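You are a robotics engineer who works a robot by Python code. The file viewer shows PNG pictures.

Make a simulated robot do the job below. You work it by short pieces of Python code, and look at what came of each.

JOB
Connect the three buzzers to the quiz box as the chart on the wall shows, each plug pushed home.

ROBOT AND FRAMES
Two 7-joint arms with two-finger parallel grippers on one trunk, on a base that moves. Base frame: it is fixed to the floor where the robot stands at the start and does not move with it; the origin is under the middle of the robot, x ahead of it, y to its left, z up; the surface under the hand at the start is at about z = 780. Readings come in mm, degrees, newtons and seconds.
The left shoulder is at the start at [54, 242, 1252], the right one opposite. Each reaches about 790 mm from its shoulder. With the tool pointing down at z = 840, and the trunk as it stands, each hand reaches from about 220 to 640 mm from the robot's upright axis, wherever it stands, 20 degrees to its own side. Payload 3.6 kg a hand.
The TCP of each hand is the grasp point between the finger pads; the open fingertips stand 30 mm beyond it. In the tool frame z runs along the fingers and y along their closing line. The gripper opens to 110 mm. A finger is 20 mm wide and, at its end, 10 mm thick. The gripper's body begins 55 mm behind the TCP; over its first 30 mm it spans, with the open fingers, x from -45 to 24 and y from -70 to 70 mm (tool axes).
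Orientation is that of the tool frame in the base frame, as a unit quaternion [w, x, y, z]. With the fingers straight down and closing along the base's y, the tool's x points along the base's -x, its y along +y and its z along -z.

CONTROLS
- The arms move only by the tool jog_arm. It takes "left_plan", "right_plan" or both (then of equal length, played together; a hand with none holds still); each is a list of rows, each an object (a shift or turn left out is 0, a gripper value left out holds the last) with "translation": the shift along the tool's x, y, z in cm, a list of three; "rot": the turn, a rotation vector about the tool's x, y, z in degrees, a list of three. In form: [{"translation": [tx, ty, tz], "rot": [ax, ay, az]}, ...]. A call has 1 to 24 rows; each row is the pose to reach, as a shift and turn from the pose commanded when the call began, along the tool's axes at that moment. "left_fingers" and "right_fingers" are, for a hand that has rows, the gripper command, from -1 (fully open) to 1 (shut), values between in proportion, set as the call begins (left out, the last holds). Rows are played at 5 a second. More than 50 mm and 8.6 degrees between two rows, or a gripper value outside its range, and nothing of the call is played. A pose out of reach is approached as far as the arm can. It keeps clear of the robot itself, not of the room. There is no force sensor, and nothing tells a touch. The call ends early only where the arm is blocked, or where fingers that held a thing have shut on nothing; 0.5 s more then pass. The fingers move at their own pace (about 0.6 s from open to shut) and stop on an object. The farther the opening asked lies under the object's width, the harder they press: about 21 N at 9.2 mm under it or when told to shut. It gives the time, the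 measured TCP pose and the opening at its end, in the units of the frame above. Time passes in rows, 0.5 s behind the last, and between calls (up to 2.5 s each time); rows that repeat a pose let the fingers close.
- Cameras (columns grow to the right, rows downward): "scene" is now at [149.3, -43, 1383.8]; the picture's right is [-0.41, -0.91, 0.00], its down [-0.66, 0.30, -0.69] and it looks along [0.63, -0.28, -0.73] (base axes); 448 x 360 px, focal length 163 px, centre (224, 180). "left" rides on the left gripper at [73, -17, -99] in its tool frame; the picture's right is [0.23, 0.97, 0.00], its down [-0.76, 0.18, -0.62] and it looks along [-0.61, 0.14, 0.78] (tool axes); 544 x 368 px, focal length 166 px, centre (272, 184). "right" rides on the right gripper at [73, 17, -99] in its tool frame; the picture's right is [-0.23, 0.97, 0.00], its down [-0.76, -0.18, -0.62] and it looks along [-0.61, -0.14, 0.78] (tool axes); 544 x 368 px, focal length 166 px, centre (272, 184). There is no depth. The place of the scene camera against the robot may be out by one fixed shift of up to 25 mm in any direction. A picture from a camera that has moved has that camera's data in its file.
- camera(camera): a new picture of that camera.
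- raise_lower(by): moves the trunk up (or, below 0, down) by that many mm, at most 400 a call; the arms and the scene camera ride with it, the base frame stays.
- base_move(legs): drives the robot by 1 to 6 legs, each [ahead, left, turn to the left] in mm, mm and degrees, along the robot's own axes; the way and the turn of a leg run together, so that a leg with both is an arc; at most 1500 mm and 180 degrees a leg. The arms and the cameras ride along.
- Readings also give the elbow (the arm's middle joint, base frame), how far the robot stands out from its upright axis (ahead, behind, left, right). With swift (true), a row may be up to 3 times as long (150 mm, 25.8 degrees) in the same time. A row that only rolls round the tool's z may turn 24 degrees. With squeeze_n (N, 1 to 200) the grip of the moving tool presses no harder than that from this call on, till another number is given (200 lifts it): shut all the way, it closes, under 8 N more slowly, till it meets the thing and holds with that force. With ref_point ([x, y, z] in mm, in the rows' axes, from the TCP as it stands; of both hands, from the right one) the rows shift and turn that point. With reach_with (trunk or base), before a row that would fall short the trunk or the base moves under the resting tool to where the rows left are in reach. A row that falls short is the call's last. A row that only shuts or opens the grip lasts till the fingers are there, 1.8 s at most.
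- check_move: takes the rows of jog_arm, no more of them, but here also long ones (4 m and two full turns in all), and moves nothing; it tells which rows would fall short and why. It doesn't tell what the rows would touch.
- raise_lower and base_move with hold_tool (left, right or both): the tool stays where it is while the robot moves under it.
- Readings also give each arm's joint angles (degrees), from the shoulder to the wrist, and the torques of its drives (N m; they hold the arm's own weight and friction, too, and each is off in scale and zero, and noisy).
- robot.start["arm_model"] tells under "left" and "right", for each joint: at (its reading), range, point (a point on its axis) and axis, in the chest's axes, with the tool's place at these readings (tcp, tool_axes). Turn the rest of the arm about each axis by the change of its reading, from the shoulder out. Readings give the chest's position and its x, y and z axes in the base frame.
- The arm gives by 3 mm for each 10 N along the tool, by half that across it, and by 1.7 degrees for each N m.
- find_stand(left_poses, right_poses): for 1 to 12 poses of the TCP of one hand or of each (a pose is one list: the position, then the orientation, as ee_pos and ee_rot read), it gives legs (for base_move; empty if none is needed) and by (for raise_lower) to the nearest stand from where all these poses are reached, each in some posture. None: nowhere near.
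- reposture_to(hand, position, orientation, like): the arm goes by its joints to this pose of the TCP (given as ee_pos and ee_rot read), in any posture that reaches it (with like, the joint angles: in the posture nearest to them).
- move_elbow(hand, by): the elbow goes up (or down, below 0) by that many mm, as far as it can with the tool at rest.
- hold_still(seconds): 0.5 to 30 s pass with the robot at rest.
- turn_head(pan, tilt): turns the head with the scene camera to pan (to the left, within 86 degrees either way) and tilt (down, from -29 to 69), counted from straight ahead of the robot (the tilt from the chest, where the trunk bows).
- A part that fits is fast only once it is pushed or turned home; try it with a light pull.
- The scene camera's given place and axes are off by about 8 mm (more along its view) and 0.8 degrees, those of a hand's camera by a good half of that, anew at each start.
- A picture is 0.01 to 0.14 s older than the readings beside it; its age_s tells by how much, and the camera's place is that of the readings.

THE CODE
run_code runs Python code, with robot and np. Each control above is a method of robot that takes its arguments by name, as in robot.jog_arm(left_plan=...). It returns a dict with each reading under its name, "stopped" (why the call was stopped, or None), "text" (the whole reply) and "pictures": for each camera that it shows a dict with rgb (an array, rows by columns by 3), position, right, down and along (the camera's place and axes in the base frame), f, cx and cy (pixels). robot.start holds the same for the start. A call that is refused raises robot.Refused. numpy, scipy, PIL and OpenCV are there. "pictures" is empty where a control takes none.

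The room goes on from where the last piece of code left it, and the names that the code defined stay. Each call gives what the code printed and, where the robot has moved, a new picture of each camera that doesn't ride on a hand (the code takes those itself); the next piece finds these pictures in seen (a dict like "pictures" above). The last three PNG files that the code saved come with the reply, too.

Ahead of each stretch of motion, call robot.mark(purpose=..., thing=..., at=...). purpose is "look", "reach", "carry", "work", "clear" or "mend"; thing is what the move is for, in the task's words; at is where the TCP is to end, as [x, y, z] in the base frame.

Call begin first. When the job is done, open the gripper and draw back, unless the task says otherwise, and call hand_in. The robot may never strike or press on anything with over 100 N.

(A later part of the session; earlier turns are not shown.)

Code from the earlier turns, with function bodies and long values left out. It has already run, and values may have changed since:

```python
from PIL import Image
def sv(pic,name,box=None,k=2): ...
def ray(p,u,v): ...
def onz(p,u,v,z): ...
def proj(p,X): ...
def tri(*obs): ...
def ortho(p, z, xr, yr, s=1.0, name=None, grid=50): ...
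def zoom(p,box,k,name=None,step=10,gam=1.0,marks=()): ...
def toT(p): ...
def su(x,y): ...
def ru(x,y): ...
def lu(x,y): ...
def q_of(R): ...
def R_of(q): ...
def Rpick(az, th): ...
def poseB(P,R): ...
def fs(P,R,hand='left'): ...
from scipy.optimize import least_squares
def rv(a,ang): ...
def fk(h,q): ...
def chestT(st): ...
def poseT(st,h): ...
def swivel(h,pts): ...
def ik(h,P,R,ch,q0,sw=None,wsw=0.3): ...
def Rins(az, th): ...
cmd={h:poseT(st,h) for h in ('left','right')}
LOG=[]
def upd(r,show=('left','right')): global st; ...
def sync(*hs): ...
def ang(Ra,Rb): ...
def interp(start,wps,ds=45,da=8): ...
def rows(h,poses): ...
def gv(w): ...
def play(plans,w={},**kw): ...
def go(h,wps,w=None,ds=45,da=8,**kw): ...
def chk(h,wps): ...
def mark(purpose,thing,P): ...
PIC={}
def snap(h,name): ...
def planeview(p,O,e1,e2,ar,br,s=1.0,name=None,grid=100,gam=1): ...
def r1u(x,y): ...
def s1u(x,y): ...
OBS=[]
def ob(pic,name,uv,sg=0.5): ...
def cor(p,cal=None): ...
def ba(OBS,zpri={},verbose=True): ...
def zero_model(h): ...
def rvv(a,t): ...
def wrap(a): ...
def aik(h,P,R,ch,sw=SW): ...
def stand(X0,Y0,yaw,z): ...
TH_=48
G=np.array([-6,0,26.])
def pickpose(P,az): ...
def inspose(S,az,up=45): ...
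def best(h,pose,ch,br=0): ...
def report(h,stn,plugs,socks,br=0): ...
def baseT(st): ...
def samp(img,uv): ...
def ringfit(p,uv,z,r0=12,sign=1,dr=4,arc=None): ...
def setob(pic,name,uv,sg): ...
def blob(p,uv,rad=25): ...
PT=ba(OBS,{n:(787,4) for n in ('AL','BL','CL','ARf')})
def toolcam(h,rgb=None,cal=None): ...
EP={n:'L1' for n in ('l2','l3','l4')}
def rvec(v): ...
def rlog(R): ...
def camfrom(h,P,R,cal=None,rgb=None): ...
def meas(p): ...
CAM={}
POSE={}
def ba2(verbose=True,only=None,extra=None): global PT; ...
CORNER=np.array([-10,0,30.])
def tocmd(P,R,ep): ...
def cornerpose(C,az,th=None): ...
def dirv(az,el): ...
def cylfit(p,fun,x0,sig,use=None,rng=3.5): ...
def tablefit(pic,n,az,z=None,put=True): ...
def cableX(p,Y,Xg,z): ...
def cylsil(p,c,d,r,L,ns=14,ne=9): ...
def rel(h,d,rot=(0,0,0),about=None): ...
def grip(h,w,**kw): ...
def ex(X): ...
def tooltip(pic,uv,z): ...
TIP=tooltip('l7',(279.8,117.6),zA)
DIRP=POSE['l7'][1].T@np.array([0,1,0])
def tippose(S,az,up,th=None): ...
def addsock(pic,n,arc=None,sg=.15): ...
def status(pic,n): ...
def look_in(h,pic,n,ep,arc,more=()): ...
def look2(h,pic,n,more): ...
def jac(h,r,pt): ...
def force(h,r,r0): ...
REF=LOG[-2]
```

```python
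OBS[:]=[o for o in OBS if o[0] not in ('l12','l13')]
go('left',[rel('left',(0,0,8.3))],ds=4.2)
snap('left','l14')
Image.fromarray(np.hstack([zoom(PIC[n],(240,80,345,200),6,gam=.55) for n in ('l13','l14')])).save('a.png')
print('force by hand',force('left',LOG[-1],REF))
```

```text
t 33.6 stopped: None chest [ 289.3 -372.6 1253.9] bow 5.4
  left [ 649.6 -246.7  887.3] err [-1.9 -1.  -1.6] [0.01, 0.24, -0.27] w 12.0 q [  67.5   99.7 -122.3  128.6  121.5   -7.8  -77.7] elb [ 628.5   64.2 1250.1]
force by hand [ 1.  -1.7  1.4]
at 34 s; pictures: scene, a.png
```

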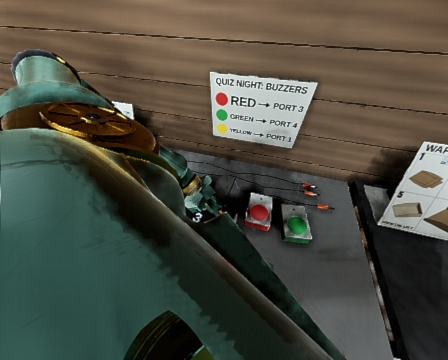

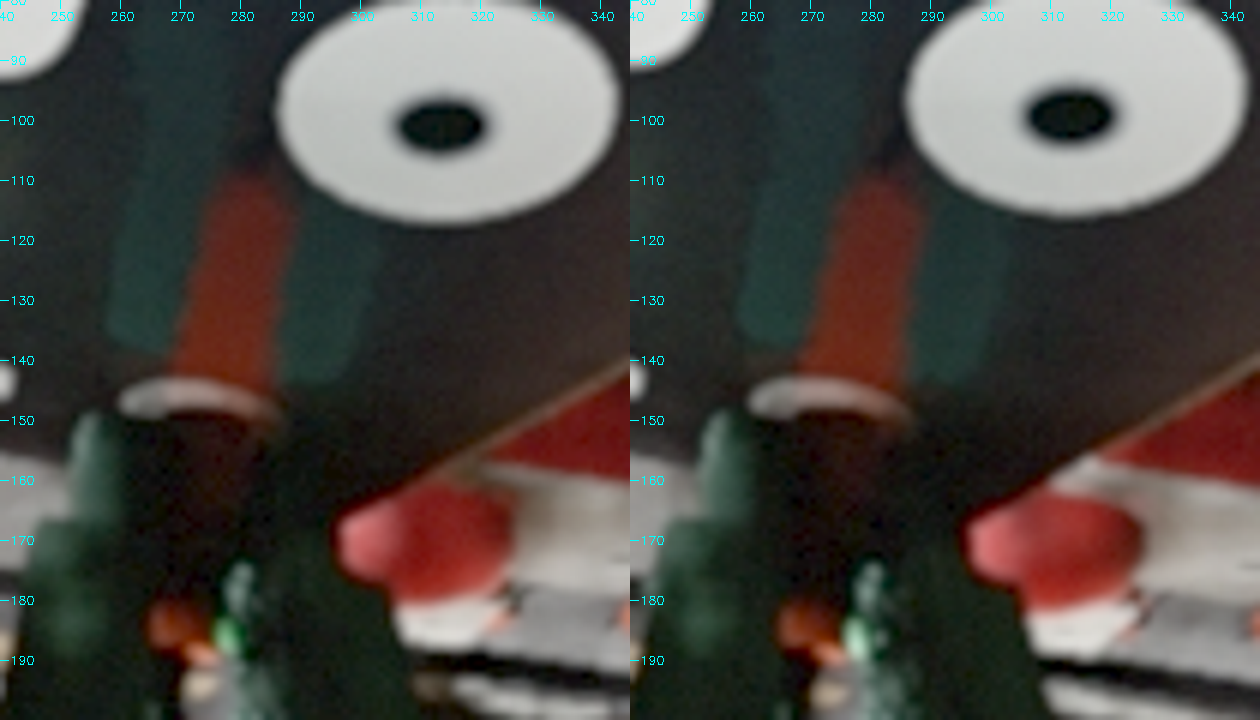

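```python
def release(h,back=50,thing='plug'):
    P,R=cmd[h];T=P-back*R[:,2];mark('clear',thing,T)
    P1=P+[0,0,-1.8]
    play({h:[(P1,R),(P1,R),(P1,R)]+interp((P1,R),[(T,R)],ds=18)},{h:36})
release('left',thing='plug in port 4')
p=snap('left','l15');EP['l15']='L1';zoom(p,(235,85,335,185),10,'a.png',gam=.6)
B=PT['BL'];mark('reach','left plug of the middle lead',cornerpose((B[0],B[1]-1,781),91)[0])
go('left',[((760,-150,960),Rpick(88,-5)),((860,-30,890),Rpick(91,38)),tocmd(*cornerpose((B[0]+1,B[1]-8,802),91.2),'L1')],ds=40)
p=snap('left','l16');EP['l16']='L1';sv(p,'b.png')
for n in ('BL','CL'): tablefit('l16',n,90)
addsock('l15','p3');addsock('l15','p4',(-20,200))
ba2(extra=ex,only=('BL','CL','p3','p4'));P,R=POSE['l16'];print('corner',P+R@CORNER,'az',np.degrees(np.arctan2(R[1,2],R[0,2])))
```

```text
t 35.1 stopped: None chest [ 288.5 -373.2 1253.3] bow 5.4
  left [ 653.1 -212.2  926.7] err [-1.5  0.2  0.6] [-0.0, -0.29, -0.07] w 36.0 q [  71.3  112.6 -119.9  131.6  128.2  -21.3  -79.8] elb [ 574.    92.1 1277.5]
t 38.4 stopped: None chest [ 288.9 -373.1 1253.1] bow 5.4
  left [887.   54.7 828.8] err [ 0.   3.5 -0.7] [0.12, 0.24, 0.34] w 36.0 q [ 37.7  72.8 -75.9  64.7  80.3 -93.2 -12.4] elb [ 691.7  -19.9 1154.3]
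l16 BL [882.65, 77.61, 88.81, 6.25, 35.46] 0.42
l16 CL [876.08, -35.07, 90.0, 8.0, 36.0] 0.0
l15 p3 [299.16, 83.55] pred [298.9  85.1] r 12.54 0.05
l15 p4 [274.1, 128.78] pred [273.7 129.5] r 12.82 0.08
chi2 41674 dof 304
scene [-18.78, 30.81, 13.63, 1.84, 0.64, 0.24] [3.64, 4.27, 2.93, 0.35, 0.28, 0.17]
left [4.46, -2.57, 11.12, 0.35, -2.24, -0.22] [0.24, 0.23, 0.28, 0.07, 0.07, 0.06]
right [-1.43, -3.14, -1.03, -0.09, -0.04, 0.34] [0.43, 0.44, 0.57, 0.1, 0.09, 0.1]
{'L1': [-1.9, 0.5, -2.35, -0.18, 0.14, 0.05]}
BL [878.4  67.5 796.2] [0.4 0.5 0.6] [('s1', -0.5, 0.6), ('l0', 9.7, -1.0), ('l4', 5.5, -0.5), ('l5', 2.6, -3.9), ('l6', -0.2, -4.4), ('r1', -0.4, 0.6), ('l7', -2.1, -4.7), ('l16', -5.8, 10.6)]
CL [872.7  28.8 855.5] [0.4 0.4 0.5] [('s1', 6.5, -2.9), ('l0', -29.9, -7.6), ('l4', -8.9, -3.7), ('l5', -2.4, 3.7), ('l6', 1.6, 2.7), ('r1', 1.4, -1.9), ('l7', 1.3, 2.5), ('l16', -28.1, 11.4)]
p3 [ 659.4 -196.8  857. ] [0.3 0.3 0.4] [('s1', -0.3, 0.7), ('l3', 0.0, 0.1), ('r0', 0.1, 0.1), ('r1', -0.0, 0.1), ('s2', -0.5, 0.8), ('l9', -0.5, 0.1), ('l10', -0.4, 0.1), ('l11', -0.5, -0.0), ('l15', -0.3, -0.0)]
p4 [ 646.2 -264.8  856.7] [0.3 0.4 0.4] [('s1', -0.0, 0.8), ('l3', -0.1, -0.1), ('l2', 1.0, -0.3), ('r0', 0.3, -0.1), ('l8', -0.3, -0.1), ('l9', 0.1, 0.6), ('l10', 0.0, 0.6), ('l11', 0.0, 0.7), ('l15', -0.0, 0.5)]
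corner [887.9  83.6 754.8] az 91.86846674085123
at 38 s; pictures: scene, a.png, b.png
```

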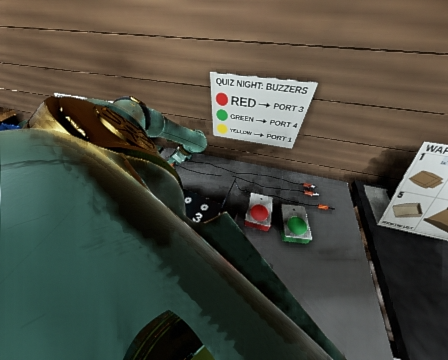

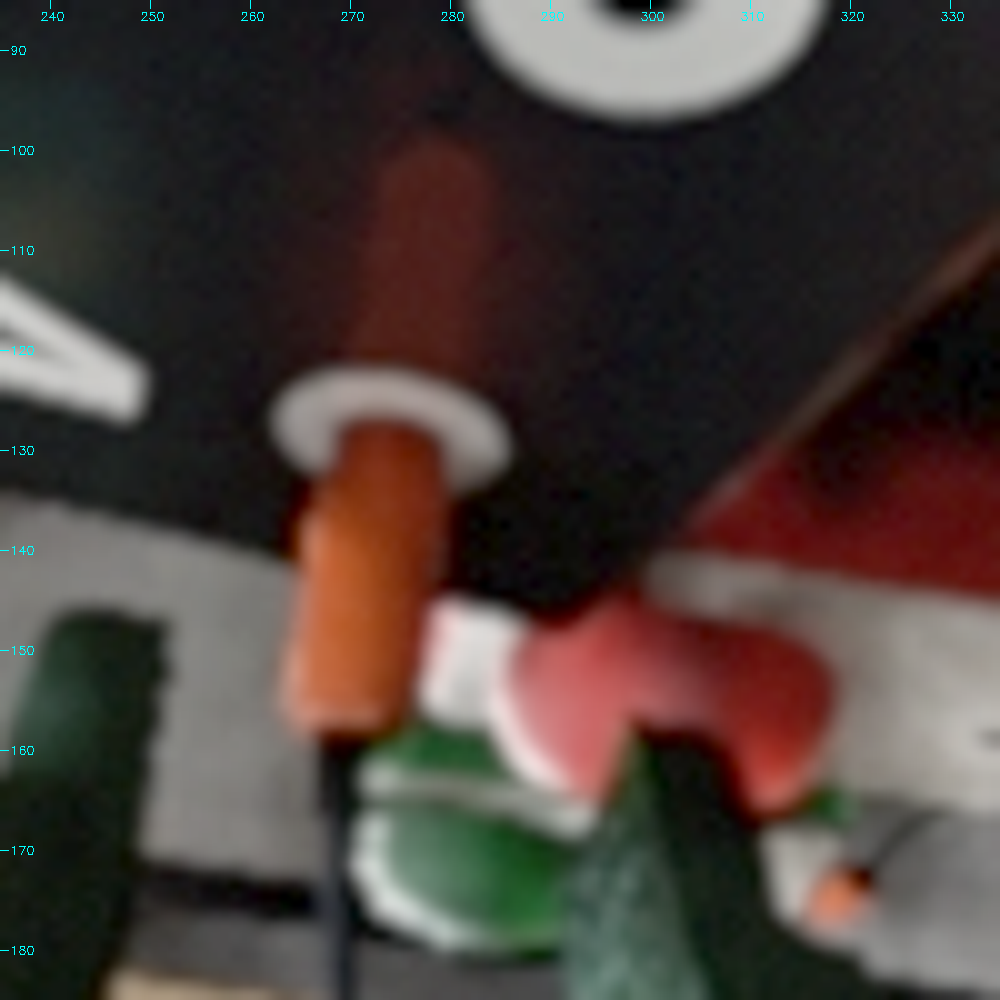

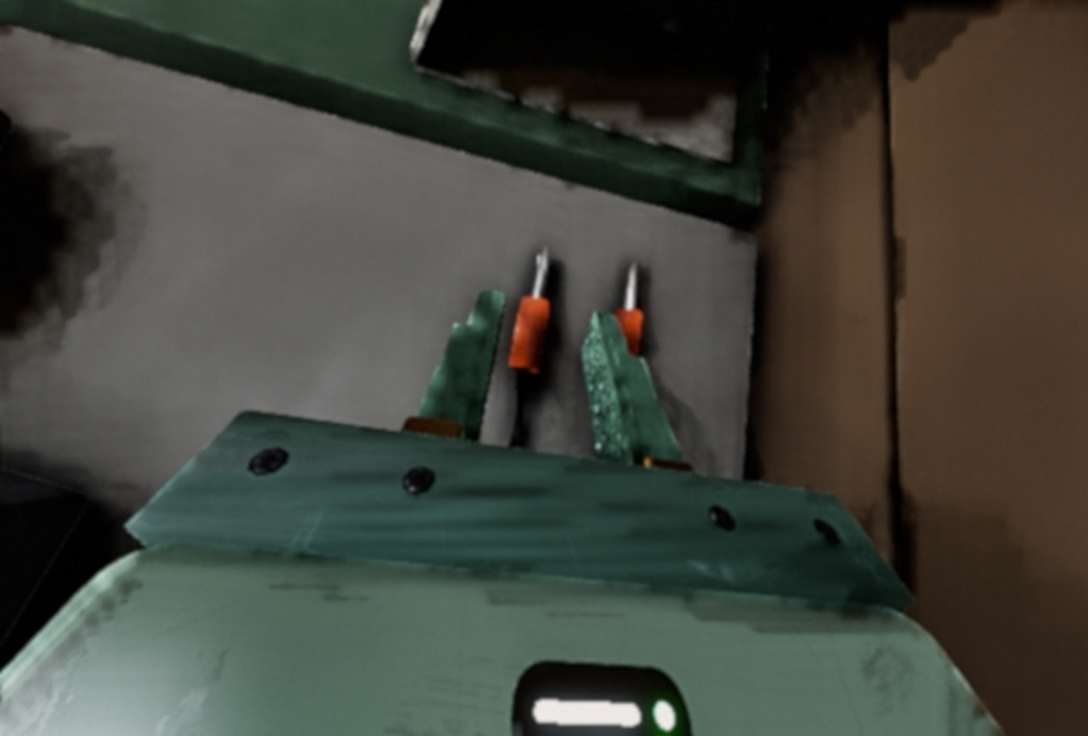

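```python
def drop(pic,n): OBS[:]=[o for o in OBS if (o[0],o[1])!=(pic,n)]
drop('l16','CL');ba2(False,extra=ex);ba2(False,extra=ex)
x=tablefit('l16','BL',90)
ba2(extra=ex,only=('BL','CL','p3','p4'));P,R=POSE['l16'];print('corner',P+R@CORNER,'az',np.degrees(np.arctan2(R[1,2],R[0,2])),P-cmd['left'][0])
Image.fromarray(np.hstack([planeview(CAM[n],(0,0,788),(1,0,0),(0,1,0),(855,955),(30,150),7,grid=10,gam=.8) for n in ('l6','l16')])).save('a.png')
sv(snap('scene','s16'),'c.png',(130,100,350,260),6)
```

```text
chi2 215 dof 302
chi2 215 dof 302
l16 BL [882.46, 75.18, 88.84, 6.22, 35.34] 0.42
chi2 215 dof 302
scene [-12.66, 16.07, -1.77, 0.32, -0.11, -0.04] [3.63, 4.28, 2.96, 0.34, 0.28, 0.17]
left [-0.54, -2.33, 5.7, 0.41, -0.15, 0.1] [0.25, 0.24, 0.29, 0.07, 0.08, 0.06]
right [-1.12, -2.85, -2.59, -0.1, -0.01, -0.22] [0.42, 0.44, 0.58, 0.1, 0.09, 0.1]
{'L1': [-1.71, 0.58, 0.31, -0.04, 0.03, 0.04]}
BL [882.7  75.  788.2] [0.5 0.5 0.6] [('s1', 0.2, -0.3), ('l0', 0.0, 0.0), ('l4', -0.2, 0.1), ('l5', -0.2, 0.4), ('l6', 0.1, -0.4), ('r1', -0.1, -0.1), ('l7', -0.0, -0.3), ('l16', 0.2, 0.2)]
CL [930.8  81.2 788.1] [0.7 0.6 0.7] [('s1', -0.3, -0.1), ('l0', 0.5, 0.1), ('l4', 0.1, -0.6), ('l5', 0.1, -0.2), ('l6', -0.1, 0.4), ('r1', -0.0, 0.1), ('l7', -0.0, 0.3)]
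p3 [ 659.7 -196.8  854.5] [0.3 0.3 0.4] [('s1', 0.1, 0.2), ('l3', -0.1, -0.1), ('r0', -0.0, -0.0), ('r1', -0.0, -0.0), ('s2', 0.2, 0.2), ('l9', -0.0, 0.0), ('l10', 0.0, 0.0), ('l11', -0.0, -0.1), ('l15', 0.1, -0.0)]
p4 [ 647.8 -266.   854.4] [0.3 0.4 0.4] [('s1', 0.3, 0.2), ('l3', 0.2, 0.1), ('l2', -0.0, -0.1), ('r0', -0.0, -0.1), ('l8', -0.0, -0.0), ('l9', -0.0, -0.0), ('l10', -0.0, -0.1), ('l11', 0.1, 0.2), ('l15', -0.1, 0.1)]
corner [888.1  69.1 801.4] az 91.67946055032925 [ 1.6  2.3 -0.7]
at 38 s; pictures: a.png, c.png
```

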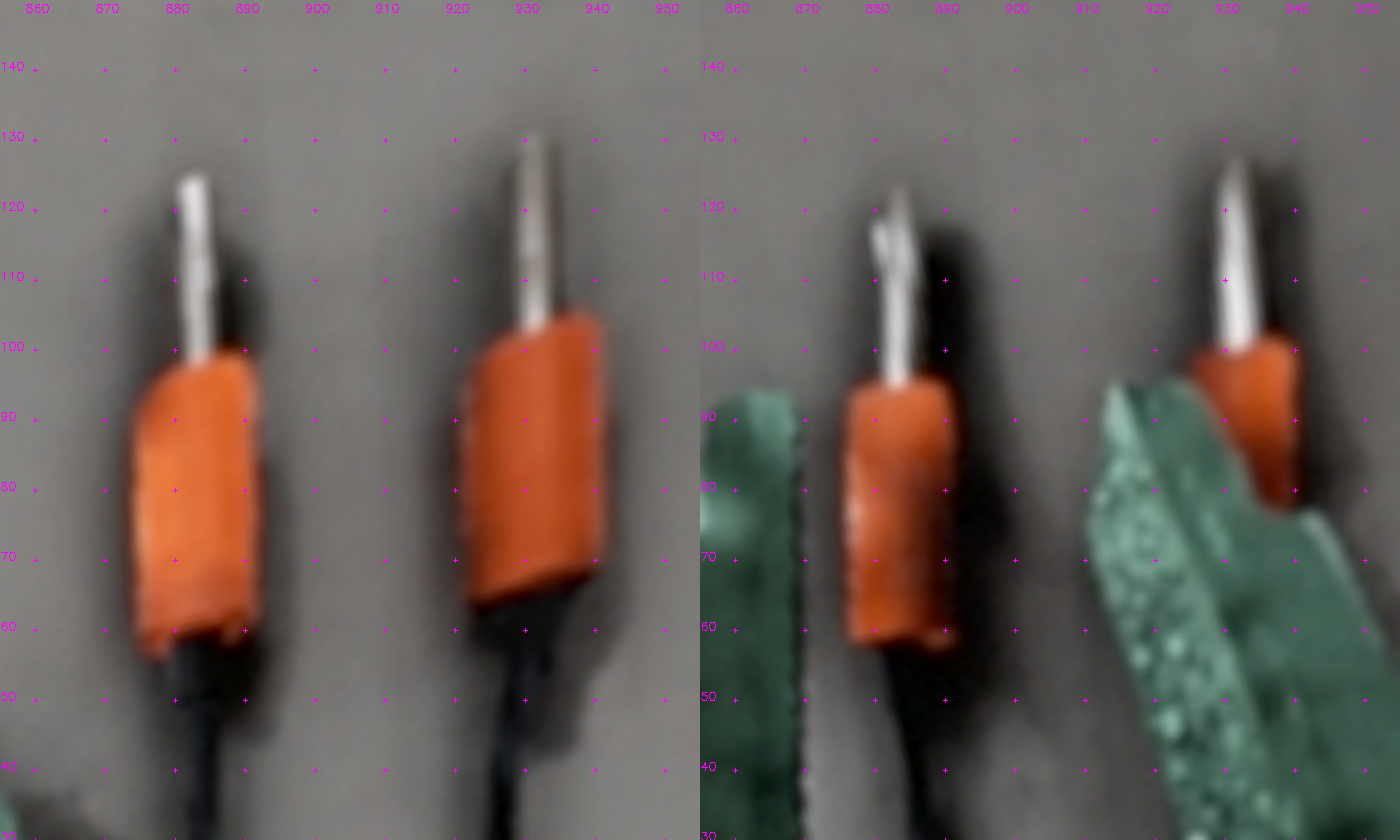

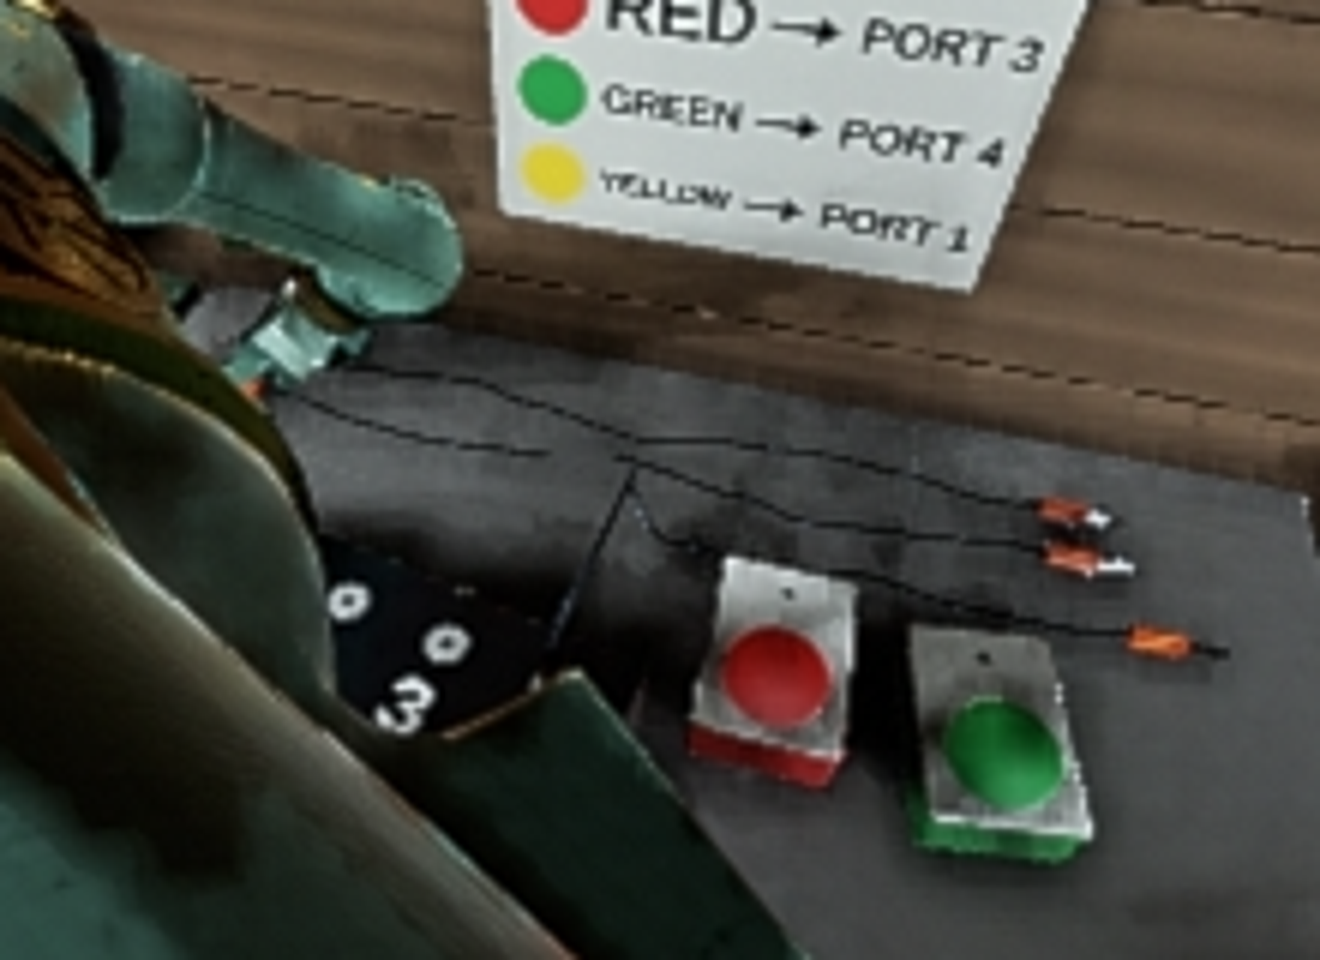

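```python
def chroma(p):
    a=p['rgb'].astype(float);return np.clip(a[...,0]-.5*(a[...,1]+a[...,2]),0,None)/(a.sum(2)+60)
def cylfit(p,fun,x0,sig,use=None,rng=3.5):
    g=chroma(p);x=np.array(x0,float)
    for it in range(5):
        uv,N,K=cylsil(p,*fun(x));tt=np.linspace(-rng,rng,57);pr=samp(g,uv[:,None]+N[:,None]*tt[None,:,None]);gr=-np.gradient(pr,axis=1)
        mx=gr.max(1,keepdims=True);w=np.clip(gr-.5*mx,0,None);E=uv+N*((w*tt).sum(1)/(w.sum(1)+1e-9))[:,None]
        ok=mx[:,0]>.25*np.median(mx)
        if use is not None: ok&=use(K)
        s=least_squares(lambda y:np.r_[((cylsil(p,*fun(y))[0]-E)*N).sum(1)[ok],.3*(y-x0)/np.array(sig)],x,loss='soft_l1',f_scale=.3);x=s.x
    return x,E[ok],np.median(abs(s.fun[:ok.sum()]))
p=snap('left','l16b');print(p['position']-PIC['l16']['position']);x=tablefit('l16','BL',90,put=False);x2=tablefit('l16b','BL',90,put=False)
print(blob(PIC['l16'],(265,167)).mean(0),blob(p,(265,167)).mean(0))
def descend(h,pic,C,az):
    P,R=POSE[pic];Rt=Rpick(az,TH_)
    go(h,[rel(h,np.array(C,float)-(P+R@CORNER),rlog(Rt@R.T),CORNER)],ds=12)
if np.linalg.norm(blob(PIC['l16'],(265,167)).mean(0)-blob(p,(265,167)).mean(0))<1:
    descend('left','l16',(883.3,74.3,781.0),91)
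    snap('left','l17');EP['l17']='L1'
    grip('left',0)
    snap('left','l18');EP['l18']='L1'
    Image.fromarray(np.hstack([zoom(PIC[n],(235,105,335,225),7,gam=.8) for n in ('l17','l18')])).save('a.png')
```

```text
[0. 0. 0.]
l16 BL [883.41, 74.78, 88.95, 7.97, 37.27] 0.64
l16b BL [883.62, 77.11, 89.04, 7.83, 37.31] 0.68
[264.1 165.6] [264.1 165.7]
t 39.1 stopped: None chest [ 288.8 -373.1 1253.1] bow 5.4
  left [881.4  57.8 808.4] err [-0.6  1.4 -0.8] [0.37, -0.11, 0.13] w 36.0 q [ 35.7  71.  -76.7  62.7  77.9 -89.3 -12.3] elb [ 688.8  -22.3 1144.9]
t 39.6 stopped: None chest [ 288.8 -373.2 1253.1] bow 5.4
  left [881.7  57.8 808.2] err [-0.2  1.4 -1. ] [-0.17, -0.17, 0.06] w 11.8 q [ 35.6  71.2 -76.6  62.8  78.  -88.7 -12.6] elb [ 689.9  -19.5 1145.1]
at 40 s; pictures: scene, a.png
```

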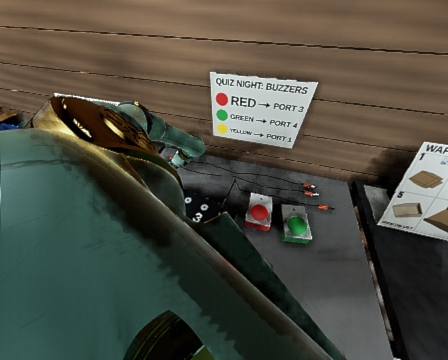

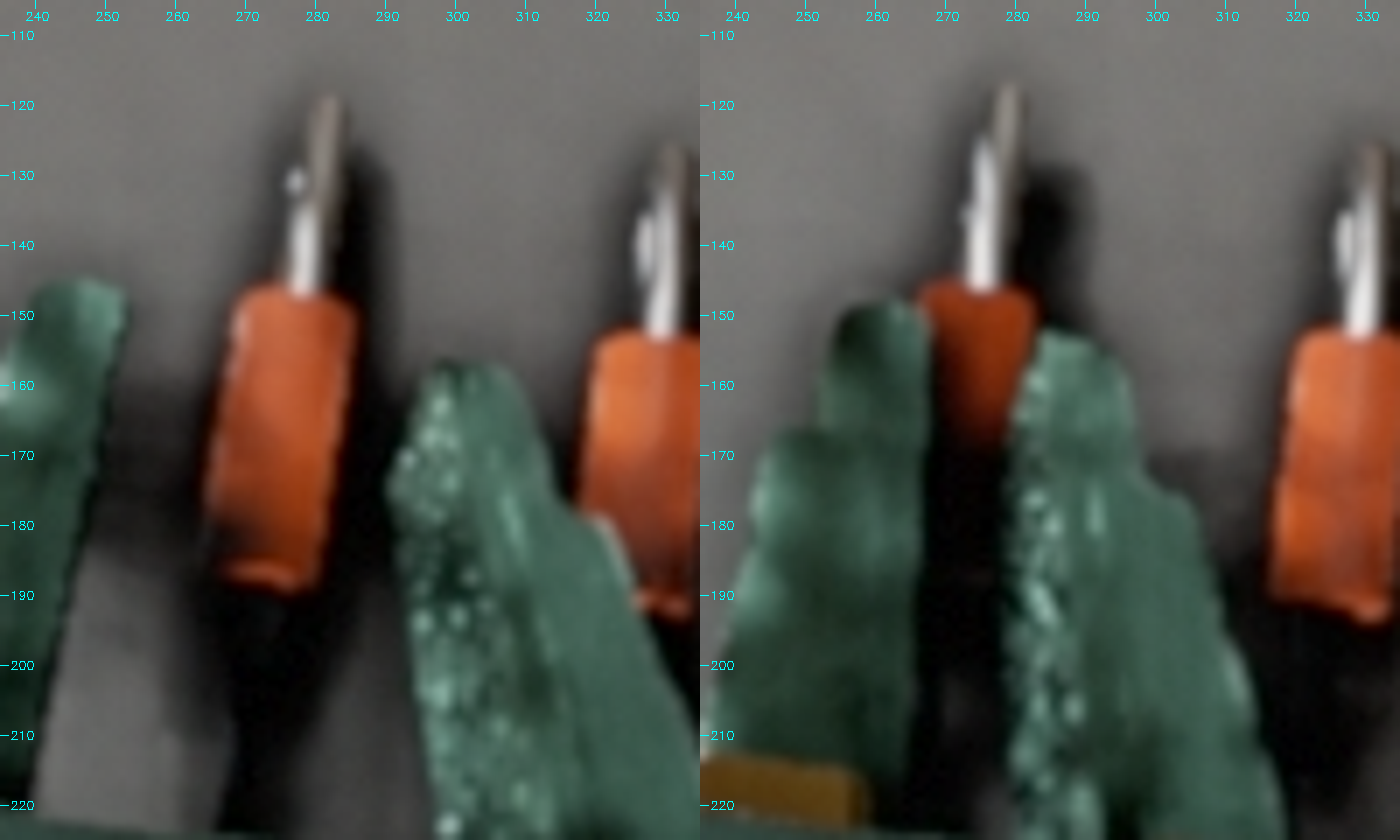

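```python
def chroma(p):
    a=p['rgb'].astype(float);return np.clip(a[...,0]-.5*(a[...,1]+a[...,2]),0,None)
tablefit('l17','BL',90);tablefit('l18','CL',90);ba2(False,extra=ex)
TIP1=TIP.copy();TIP=tooltip('l18',(278.7,116.6),PT['BL'][2]);print(TIP,TIP1,'corner',POSE['l18'][0]+POSE['l18'][1]@CORNER,POSE['l17'][0]+POSE['l17'][1]@CORNER)
DIRP=POSE['l18'][1].T@dirv(91.2,0);DIRP[1]=0;print(np.round(DIRP,4).tolist())
assert np.linalg.norm(TIP-TIP1)<3
mark('carry','plug to port 3',tippose(PT['p3'],-92,3)[0])
P,R=cmd['left']
go('left',[(P+[-3,-8,40],R,22),((830,-70,945),Rpick(90,10)),tocmd(*tippose(PT['p3']+[40,12,0],-92,35),'L1'),(*tocmd(*tippose(PT['p3'],-92,9),'L1'),18)],ds=36)
p=snap('left','l19');EP['l19']='L1'
addsock('l19','p3',(-60,230));addsock('l19','p2',(150,390));ba2(False,extra=ex);d,a=status('l19','p3')
P,R=POSE['l19'];zoom(p,(240,85,320,195),10,'a.png',gam=.7,marks=proj(CAM['l19'],[P+R@TIP,PT['p3'],P+R@(TIP-31*DIRP)]));sv(p,'b.png')
```

```text
l17 BL [883.83, 76.92, 90.34, 7.42, 35.86] 0.17
l18 CL [930.61, 82.42, 89.7, 7.33, 35.18] 0.21
chi2 238 dof 330
[28.9 -1.1 62.2] [28.6 -0.  61.6] corner [881.2  74.4 780.8] [880.5  74.  781.5]
[0.6715, 0.0, 0.7409]
t 43.4 stopped: None chest [ 288.6 -373.1 1253.1] bow 5.4
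  left [ 660.8 -177.2  929.3] err [-2.3  0.3  0.5] [0.0, 0.01, -0.0] w 11.8 q [  72.8  117.9 -121.3  128.4  139.7  -26.2  -89.8] elb [ 546.6   99.8 1286.5]
l19 p3 [280.77, 108.18] pred [280.7 109.7] r 12.74 0.05
l19 p2 [327.78, 30.88] pred [326.7  35.5] r 12.48 0.04
chi2 246 dof 346
tip-socket [-0.62, 0.31, 8.98] lean deg [-0.03, 0.27]
at 44 s; pictures: scene, a.png, b.png
```

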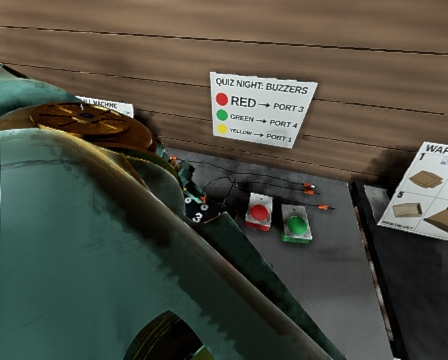

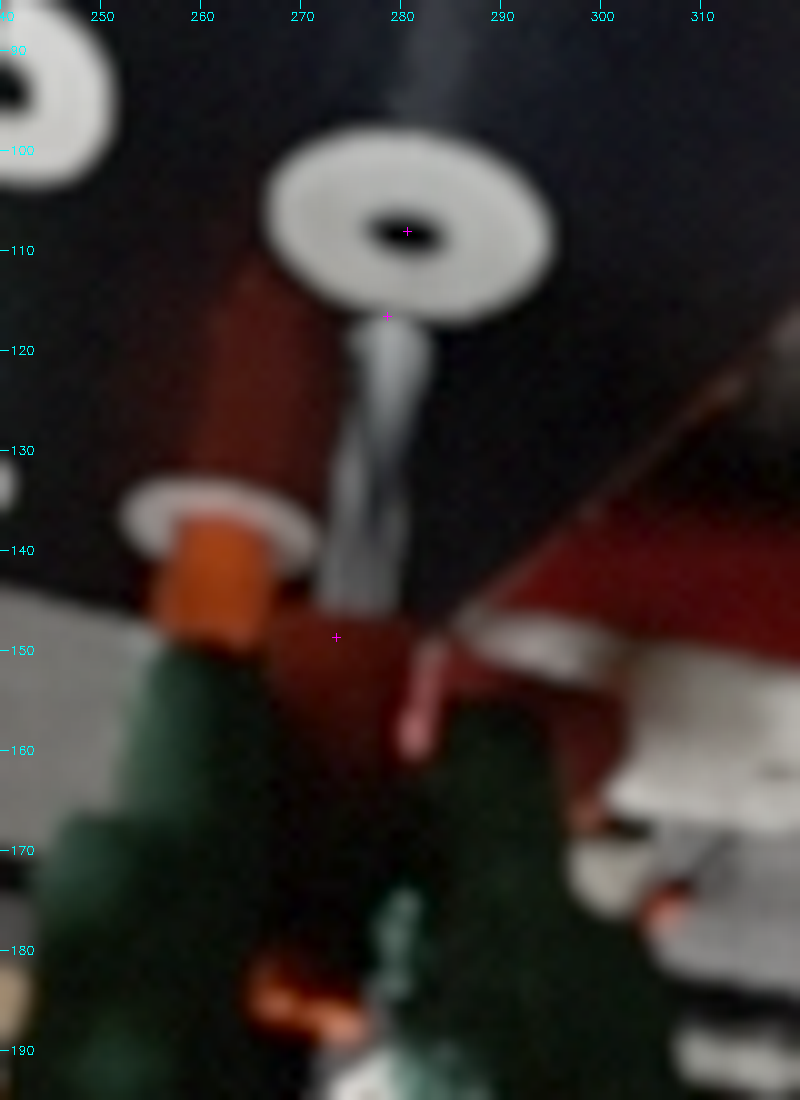

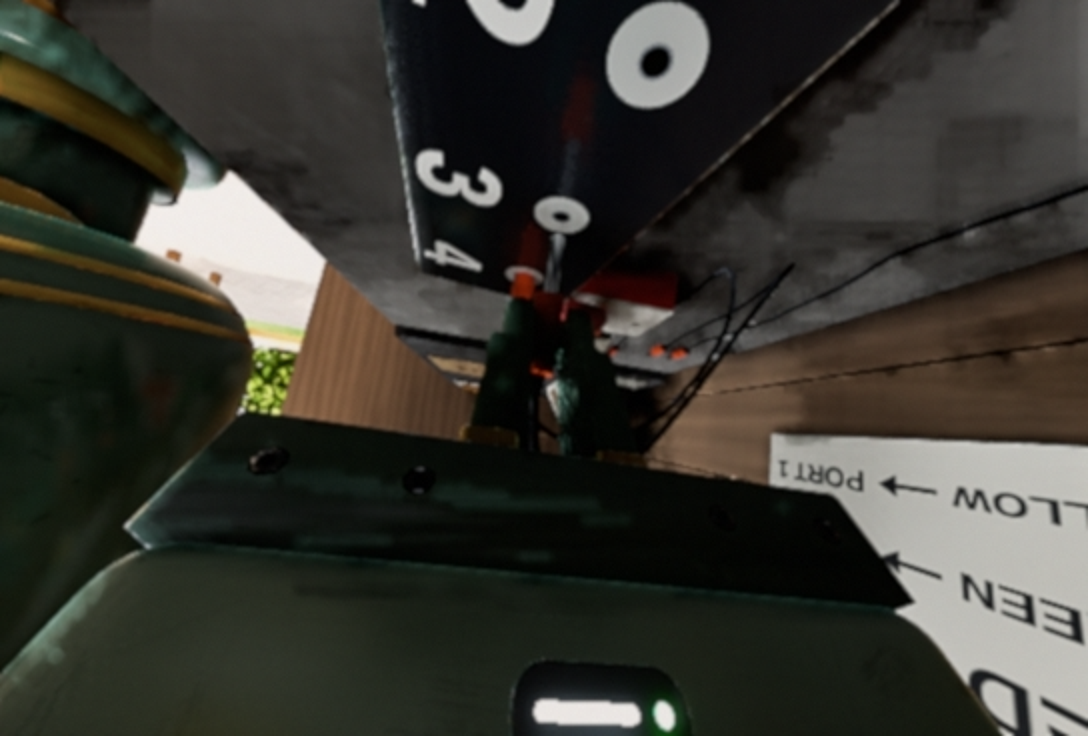

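```python
TIP[1]=-.6;d,a=status('l19','p3')
mark('work','plug into port 3',tippose(PT['p3'],-92,-31)[0])
go('left',[rel('left',np.array([0,0,2])-d),rel('left',np.array([0,0,-8])-d)],ds=3.5)
d,a=look_in('left','l20','p3','L1',(-50,220),[('p2',None)]);REF=LOG[-1]
```

```text
tip-socket [-0.08, 0.29, 8.98] lean deg [-0.03, 0.27]
t 44.9 stopped: None chest [ 288.4 -372.9 1253.1] bow 5.4
  left [ 661.3 -178.   913.3] err [-1.9 -0.2  1.5] [0.18, 0.36, -0.31] w 11.8 q [  75.4  115.6 -125.5  126.1  140.3  -25.1  -92. ] elb [ 554.6  103.8 1273.2]
l20 p3 [278.16, 124.5] pred [277.4 124.1] r 12.85 0.1
l20 p2 [323.94, 58.07] pred [323.1  56.8] r 12.41 0.05
chi2 265 dof 362
tip-socket [-0.14, 0.63, -7.39] lean deg [-0.4, 0.36]
[6.12, 11.63, 1.6, -0.42, -0.23, -0.3, -0.17]
[0.05, 4.24, 2.01, 2.88, 0.39, 0.02, -0.16]
[1.43, 3.56, 2.55, 2.26, 0.5, 0.4, -0.21]
at 45 s; pictures: scene, a.png, b.png
```

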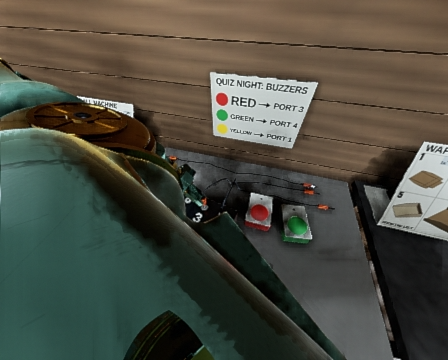

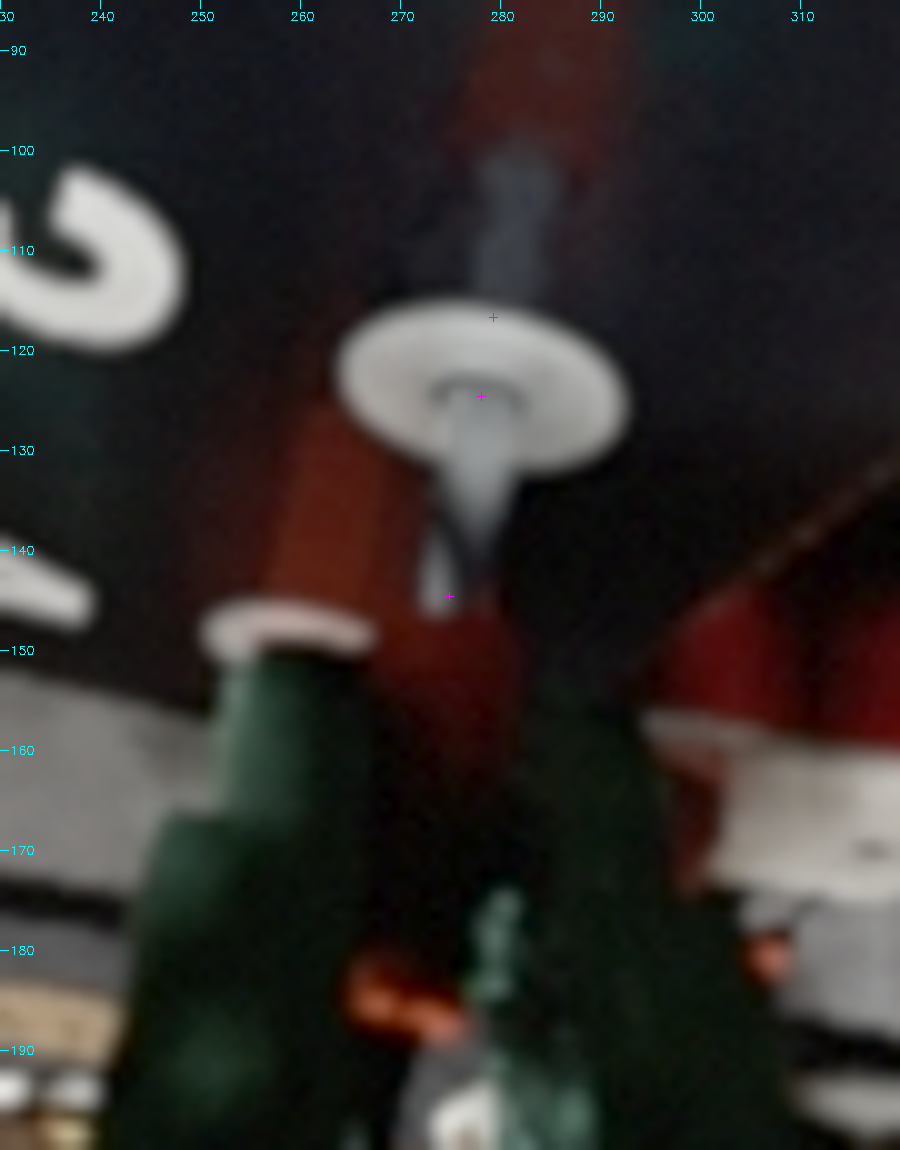

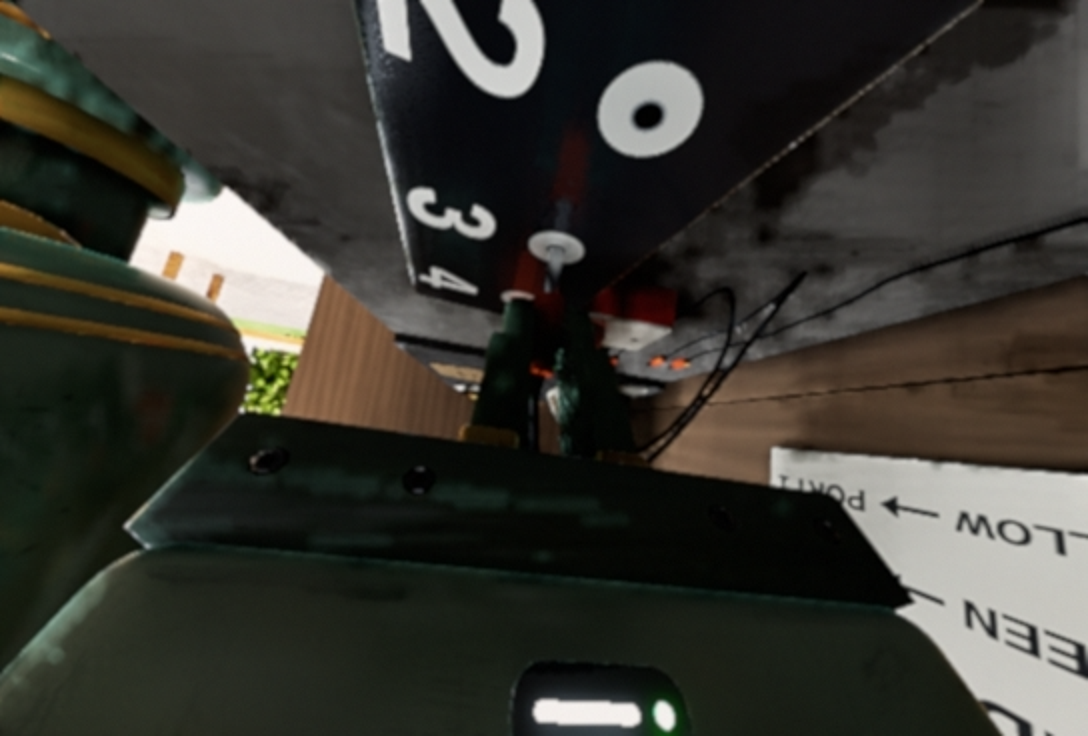

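```python
def home(h,d,n1,n2):
    global REF
    REF=LOG[-1];dz=-37.8-d[2]
    go(h,[rel(h,(0,0,dz+9)),(*rel(h,(0,0,dz)),3)],ds=5.5);snap(h,n1);print('force',force(h,LOG[-1],REF))
    go(h,[rel(h,(0,0,8.3))],ds=4.2);snap(h,n2);print('force',force(h,LOG[-1],REF))
    Image.fromarray(np.hstack([zoom(PIC[n],(240,100,305,200),7,gam=.55) for n in ('l14',n1,n2)])).save('a.png')
home('left',d,'l21','l22')
```

```text
t 46.5 stopped: None chest [ 288.2 -373.4 1254.4] bow 5.3
  left [ 660.7 -176.3  889.2] err [-2.5  1.5  7.8] [-1.06, -0.03, -0.14] w 11.9 q [  84.4  113.8 -136.   121.7  143.9  -24.7  -98.7] elb [ 557.7   98.3 1254. ]
force [ -0.2  -1.8 -21.6]
t 47.2 stopped: None chest [ 288.3 -373.8 1253.6] bow 5.4
  left [ 660.9 -176.7  889.6] err [-2.3  1.1 -0.1] [-0.12, 0.31, -0.29] w 11.8 q [  81.9  113.3 -134.1  122.6  142.2  -23.4  -97. ] elb [ 562.5   97.3 1255. ]
force [ 0.5 -0.9 -0.2]
at 47 s; pictures: scene, a.png
```

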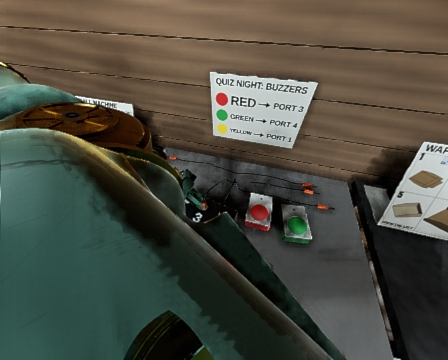

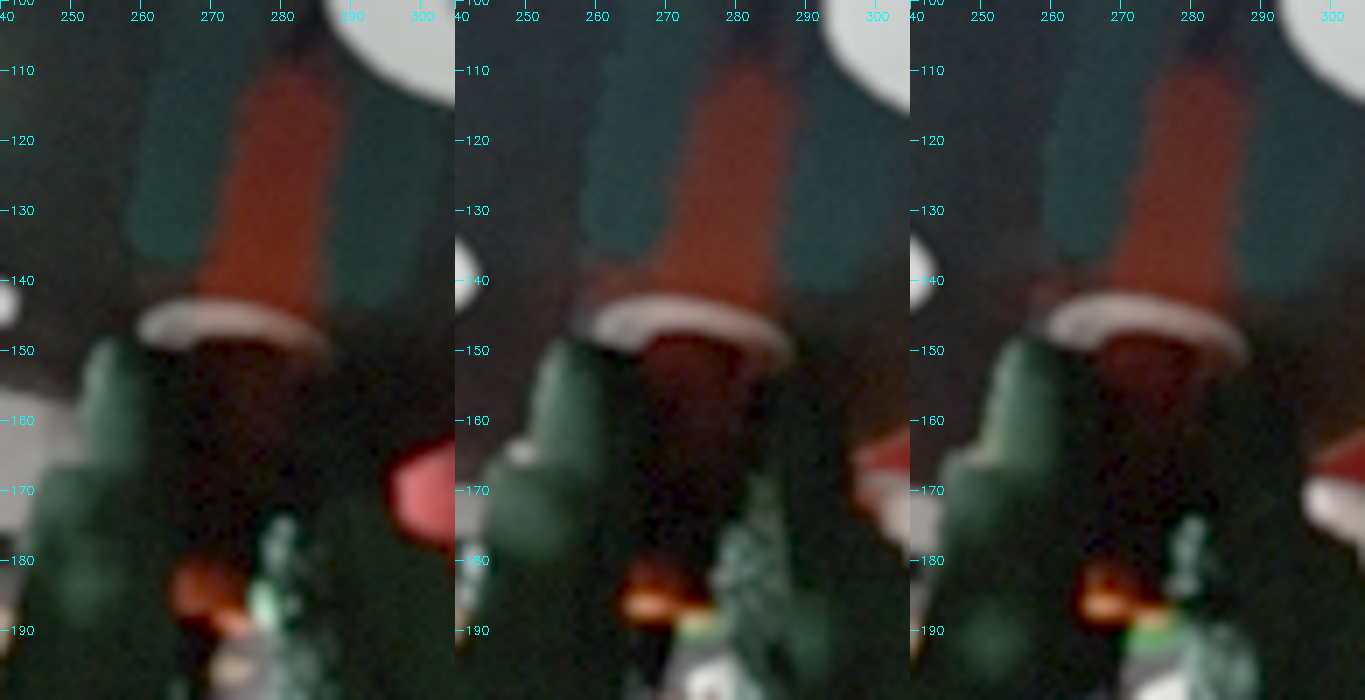

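```python
release('left',thing='plug in port 3')
p=snap('left','l23');EP['l23']='L1';zoom(p,(235,85,335,185),10,'a.png',gam=.6)
B=PT['CL'];mark('reach','left plug of the rear lead',cornerpose((B[0],B[1]-1,781),90.5)[0])
P,R=cornerpose((B[0]-2,B[1]-10,803),90.3)
go('left',[((785,-95,960),Rpick(89,-5)),((900,0,885),Rpick(90,38)),(P,R,30)],ds=40)
p=snap('left','l24');sv(p,'b.png')
tablefit('l24','CL',90)
ba2(False,extra=ex);P,R=POSE['l24'];print(PT['CL'],'corner',P+R@CORNER,'az',np.degrees(np.arctan2(R[1,2],R[0,2])),P-cmd['left'][0])
planeview(CAM['l24'],(0,0,788),(1,0,0),(0,1,0),(880,980),(30,150),7,'c.png',grid=10,gam=.8);
```

```text
t 48.8 stopped: None chest [ 288.  -373.4 1253.9] bow 5.4
  left [ 662.6 -141.5  926.5] err [-1.8  2.8 -0.3] [0.15, -0.29, -0.13] w 36.1 q [  77.2  122.7 -124.3  124.1  144.3  -34.7  -94. ] elb [ 517.5  106.4 1281. ]
t 52.1 stopped: None chest [ 288.5 -373.7 1253.9] bow 5.4
  left [928.3  57.5 831.9] err [-0.7  1.9  1.4] [0.18, -0.02, 0.32] w 36.1 q [ 33.5  65.4 -58.8  50.5  71.9 -94.3 -24.1] elb [ 694.   -38.3 1124.7]
l24 CL [930.89, 81.94, 88.96, 5.89, 35.14] 0.39
chi2 280 dof 382
[930.8  81.2 788.2] corner [928.6  73.5 805.4] az 90.66399472452055 [-0.3  2.2  2.4]
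at 52 s; pictures: scene, a.png, b.png, c.png
```

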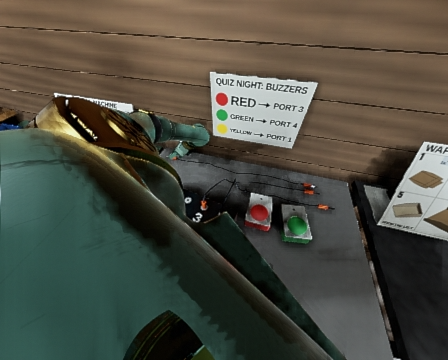

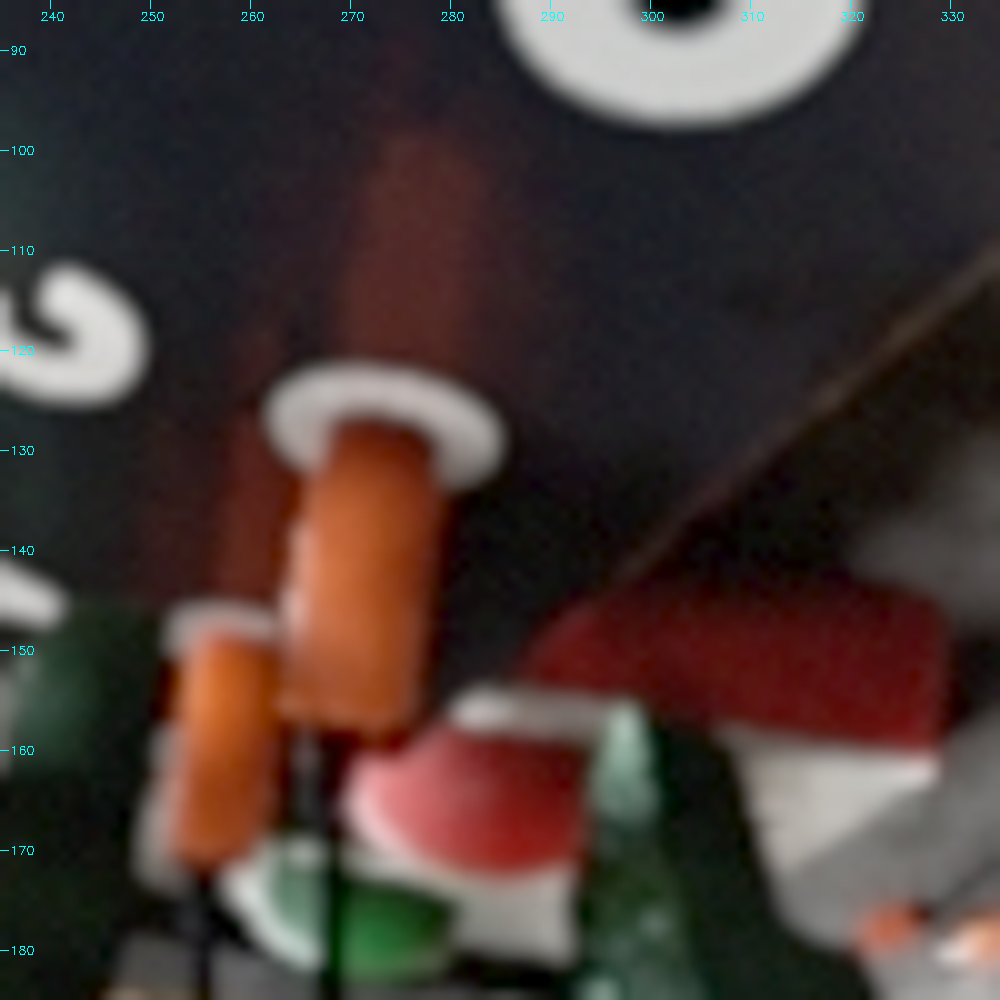

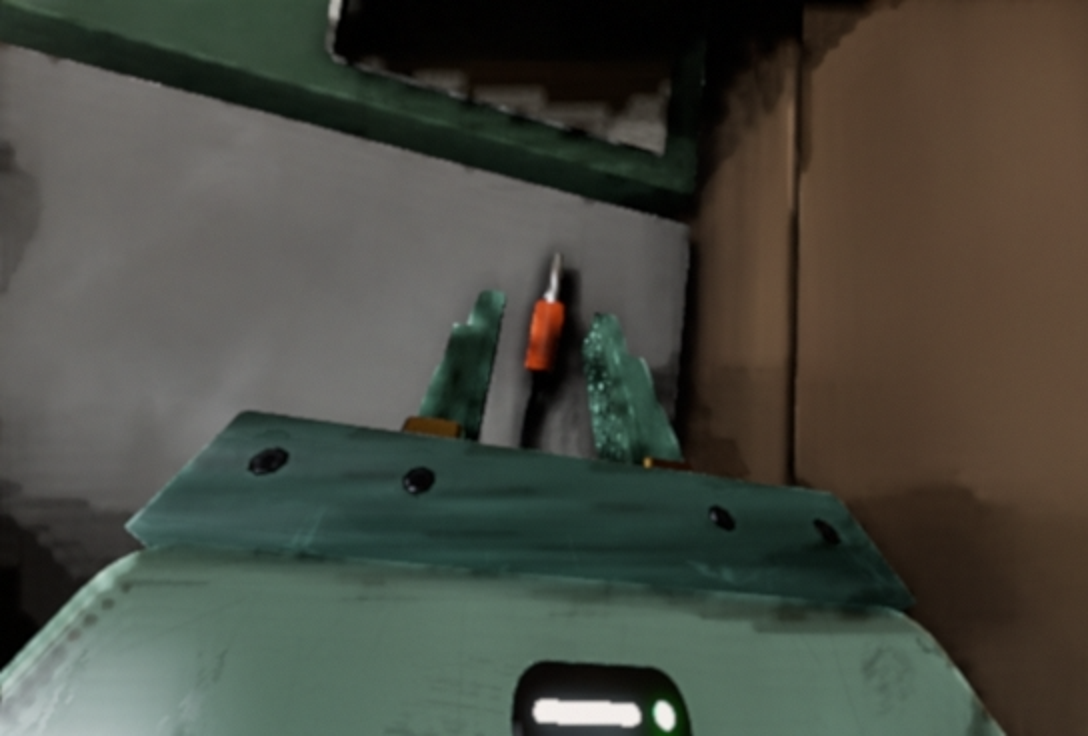

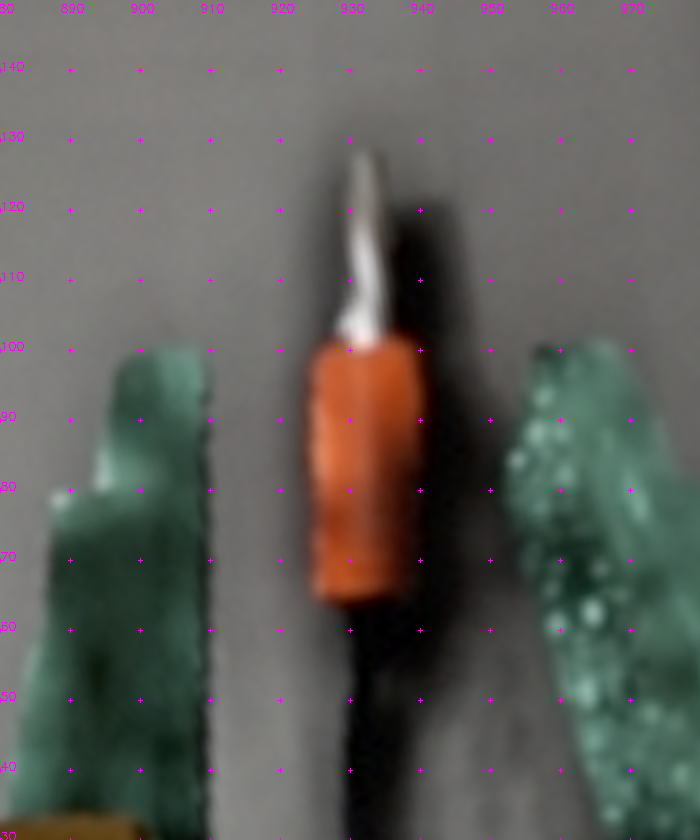

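```python
descend('left','l24',(931.8,80.5,781.3),90.4)
snap('left','l25')
grip('left',0)
snap('left','l26')
Image.fromarray(np.hstack([zoom(PIC[n],(235,105,335,225),7,gam=.8) for n in ('l25','l26')])).save('a.png')
tablefit('l25','CL',90);EP.update(l24='L1c',l25='L1c',l26='L1c');ba2(False,extra=ex)
for n in ('l25','l26'): print(POSE[n][0]+POSE[n][1]@CORNER)
sv(snap('scene','s26'),'c.png',(130,100,350,260),6)
```

```text
t 53.0 stopped: None chest [ 288.2 -374.  1253.9] bow 5.4
  left [930.7  62.3 807.9] err [-1.5 -0.3  1.5] [0.37, -0.22, -0.11] w 35.9 q [ 34.8  60.  -59.6  40.2  67.7 -87.5 -30. ] elb [ 698.4  -61.3 1103.6]
t 53.6 stopped: None chest [ 288.1 -374.  1253.9] bow 5.4
  left [930.4  61.8 807.9] err [-1.7 -0.9  1.5] [0.05, -0.05, -0.0] w 11.9 q [ 34.7  60.1 -59.5  40.4  67.9 -87.6 -30. ] elb [ 695.8  -61.1 1103.6]
l25 CL [932.66, 81.49, 89.45, 7.38, 34.32] 0.17
chi2 306 dof 408
[930.6  79.5 780.4]
[930.2  79.2 780.7]
at 54 s; pictures: scene, a.png, c.png
```

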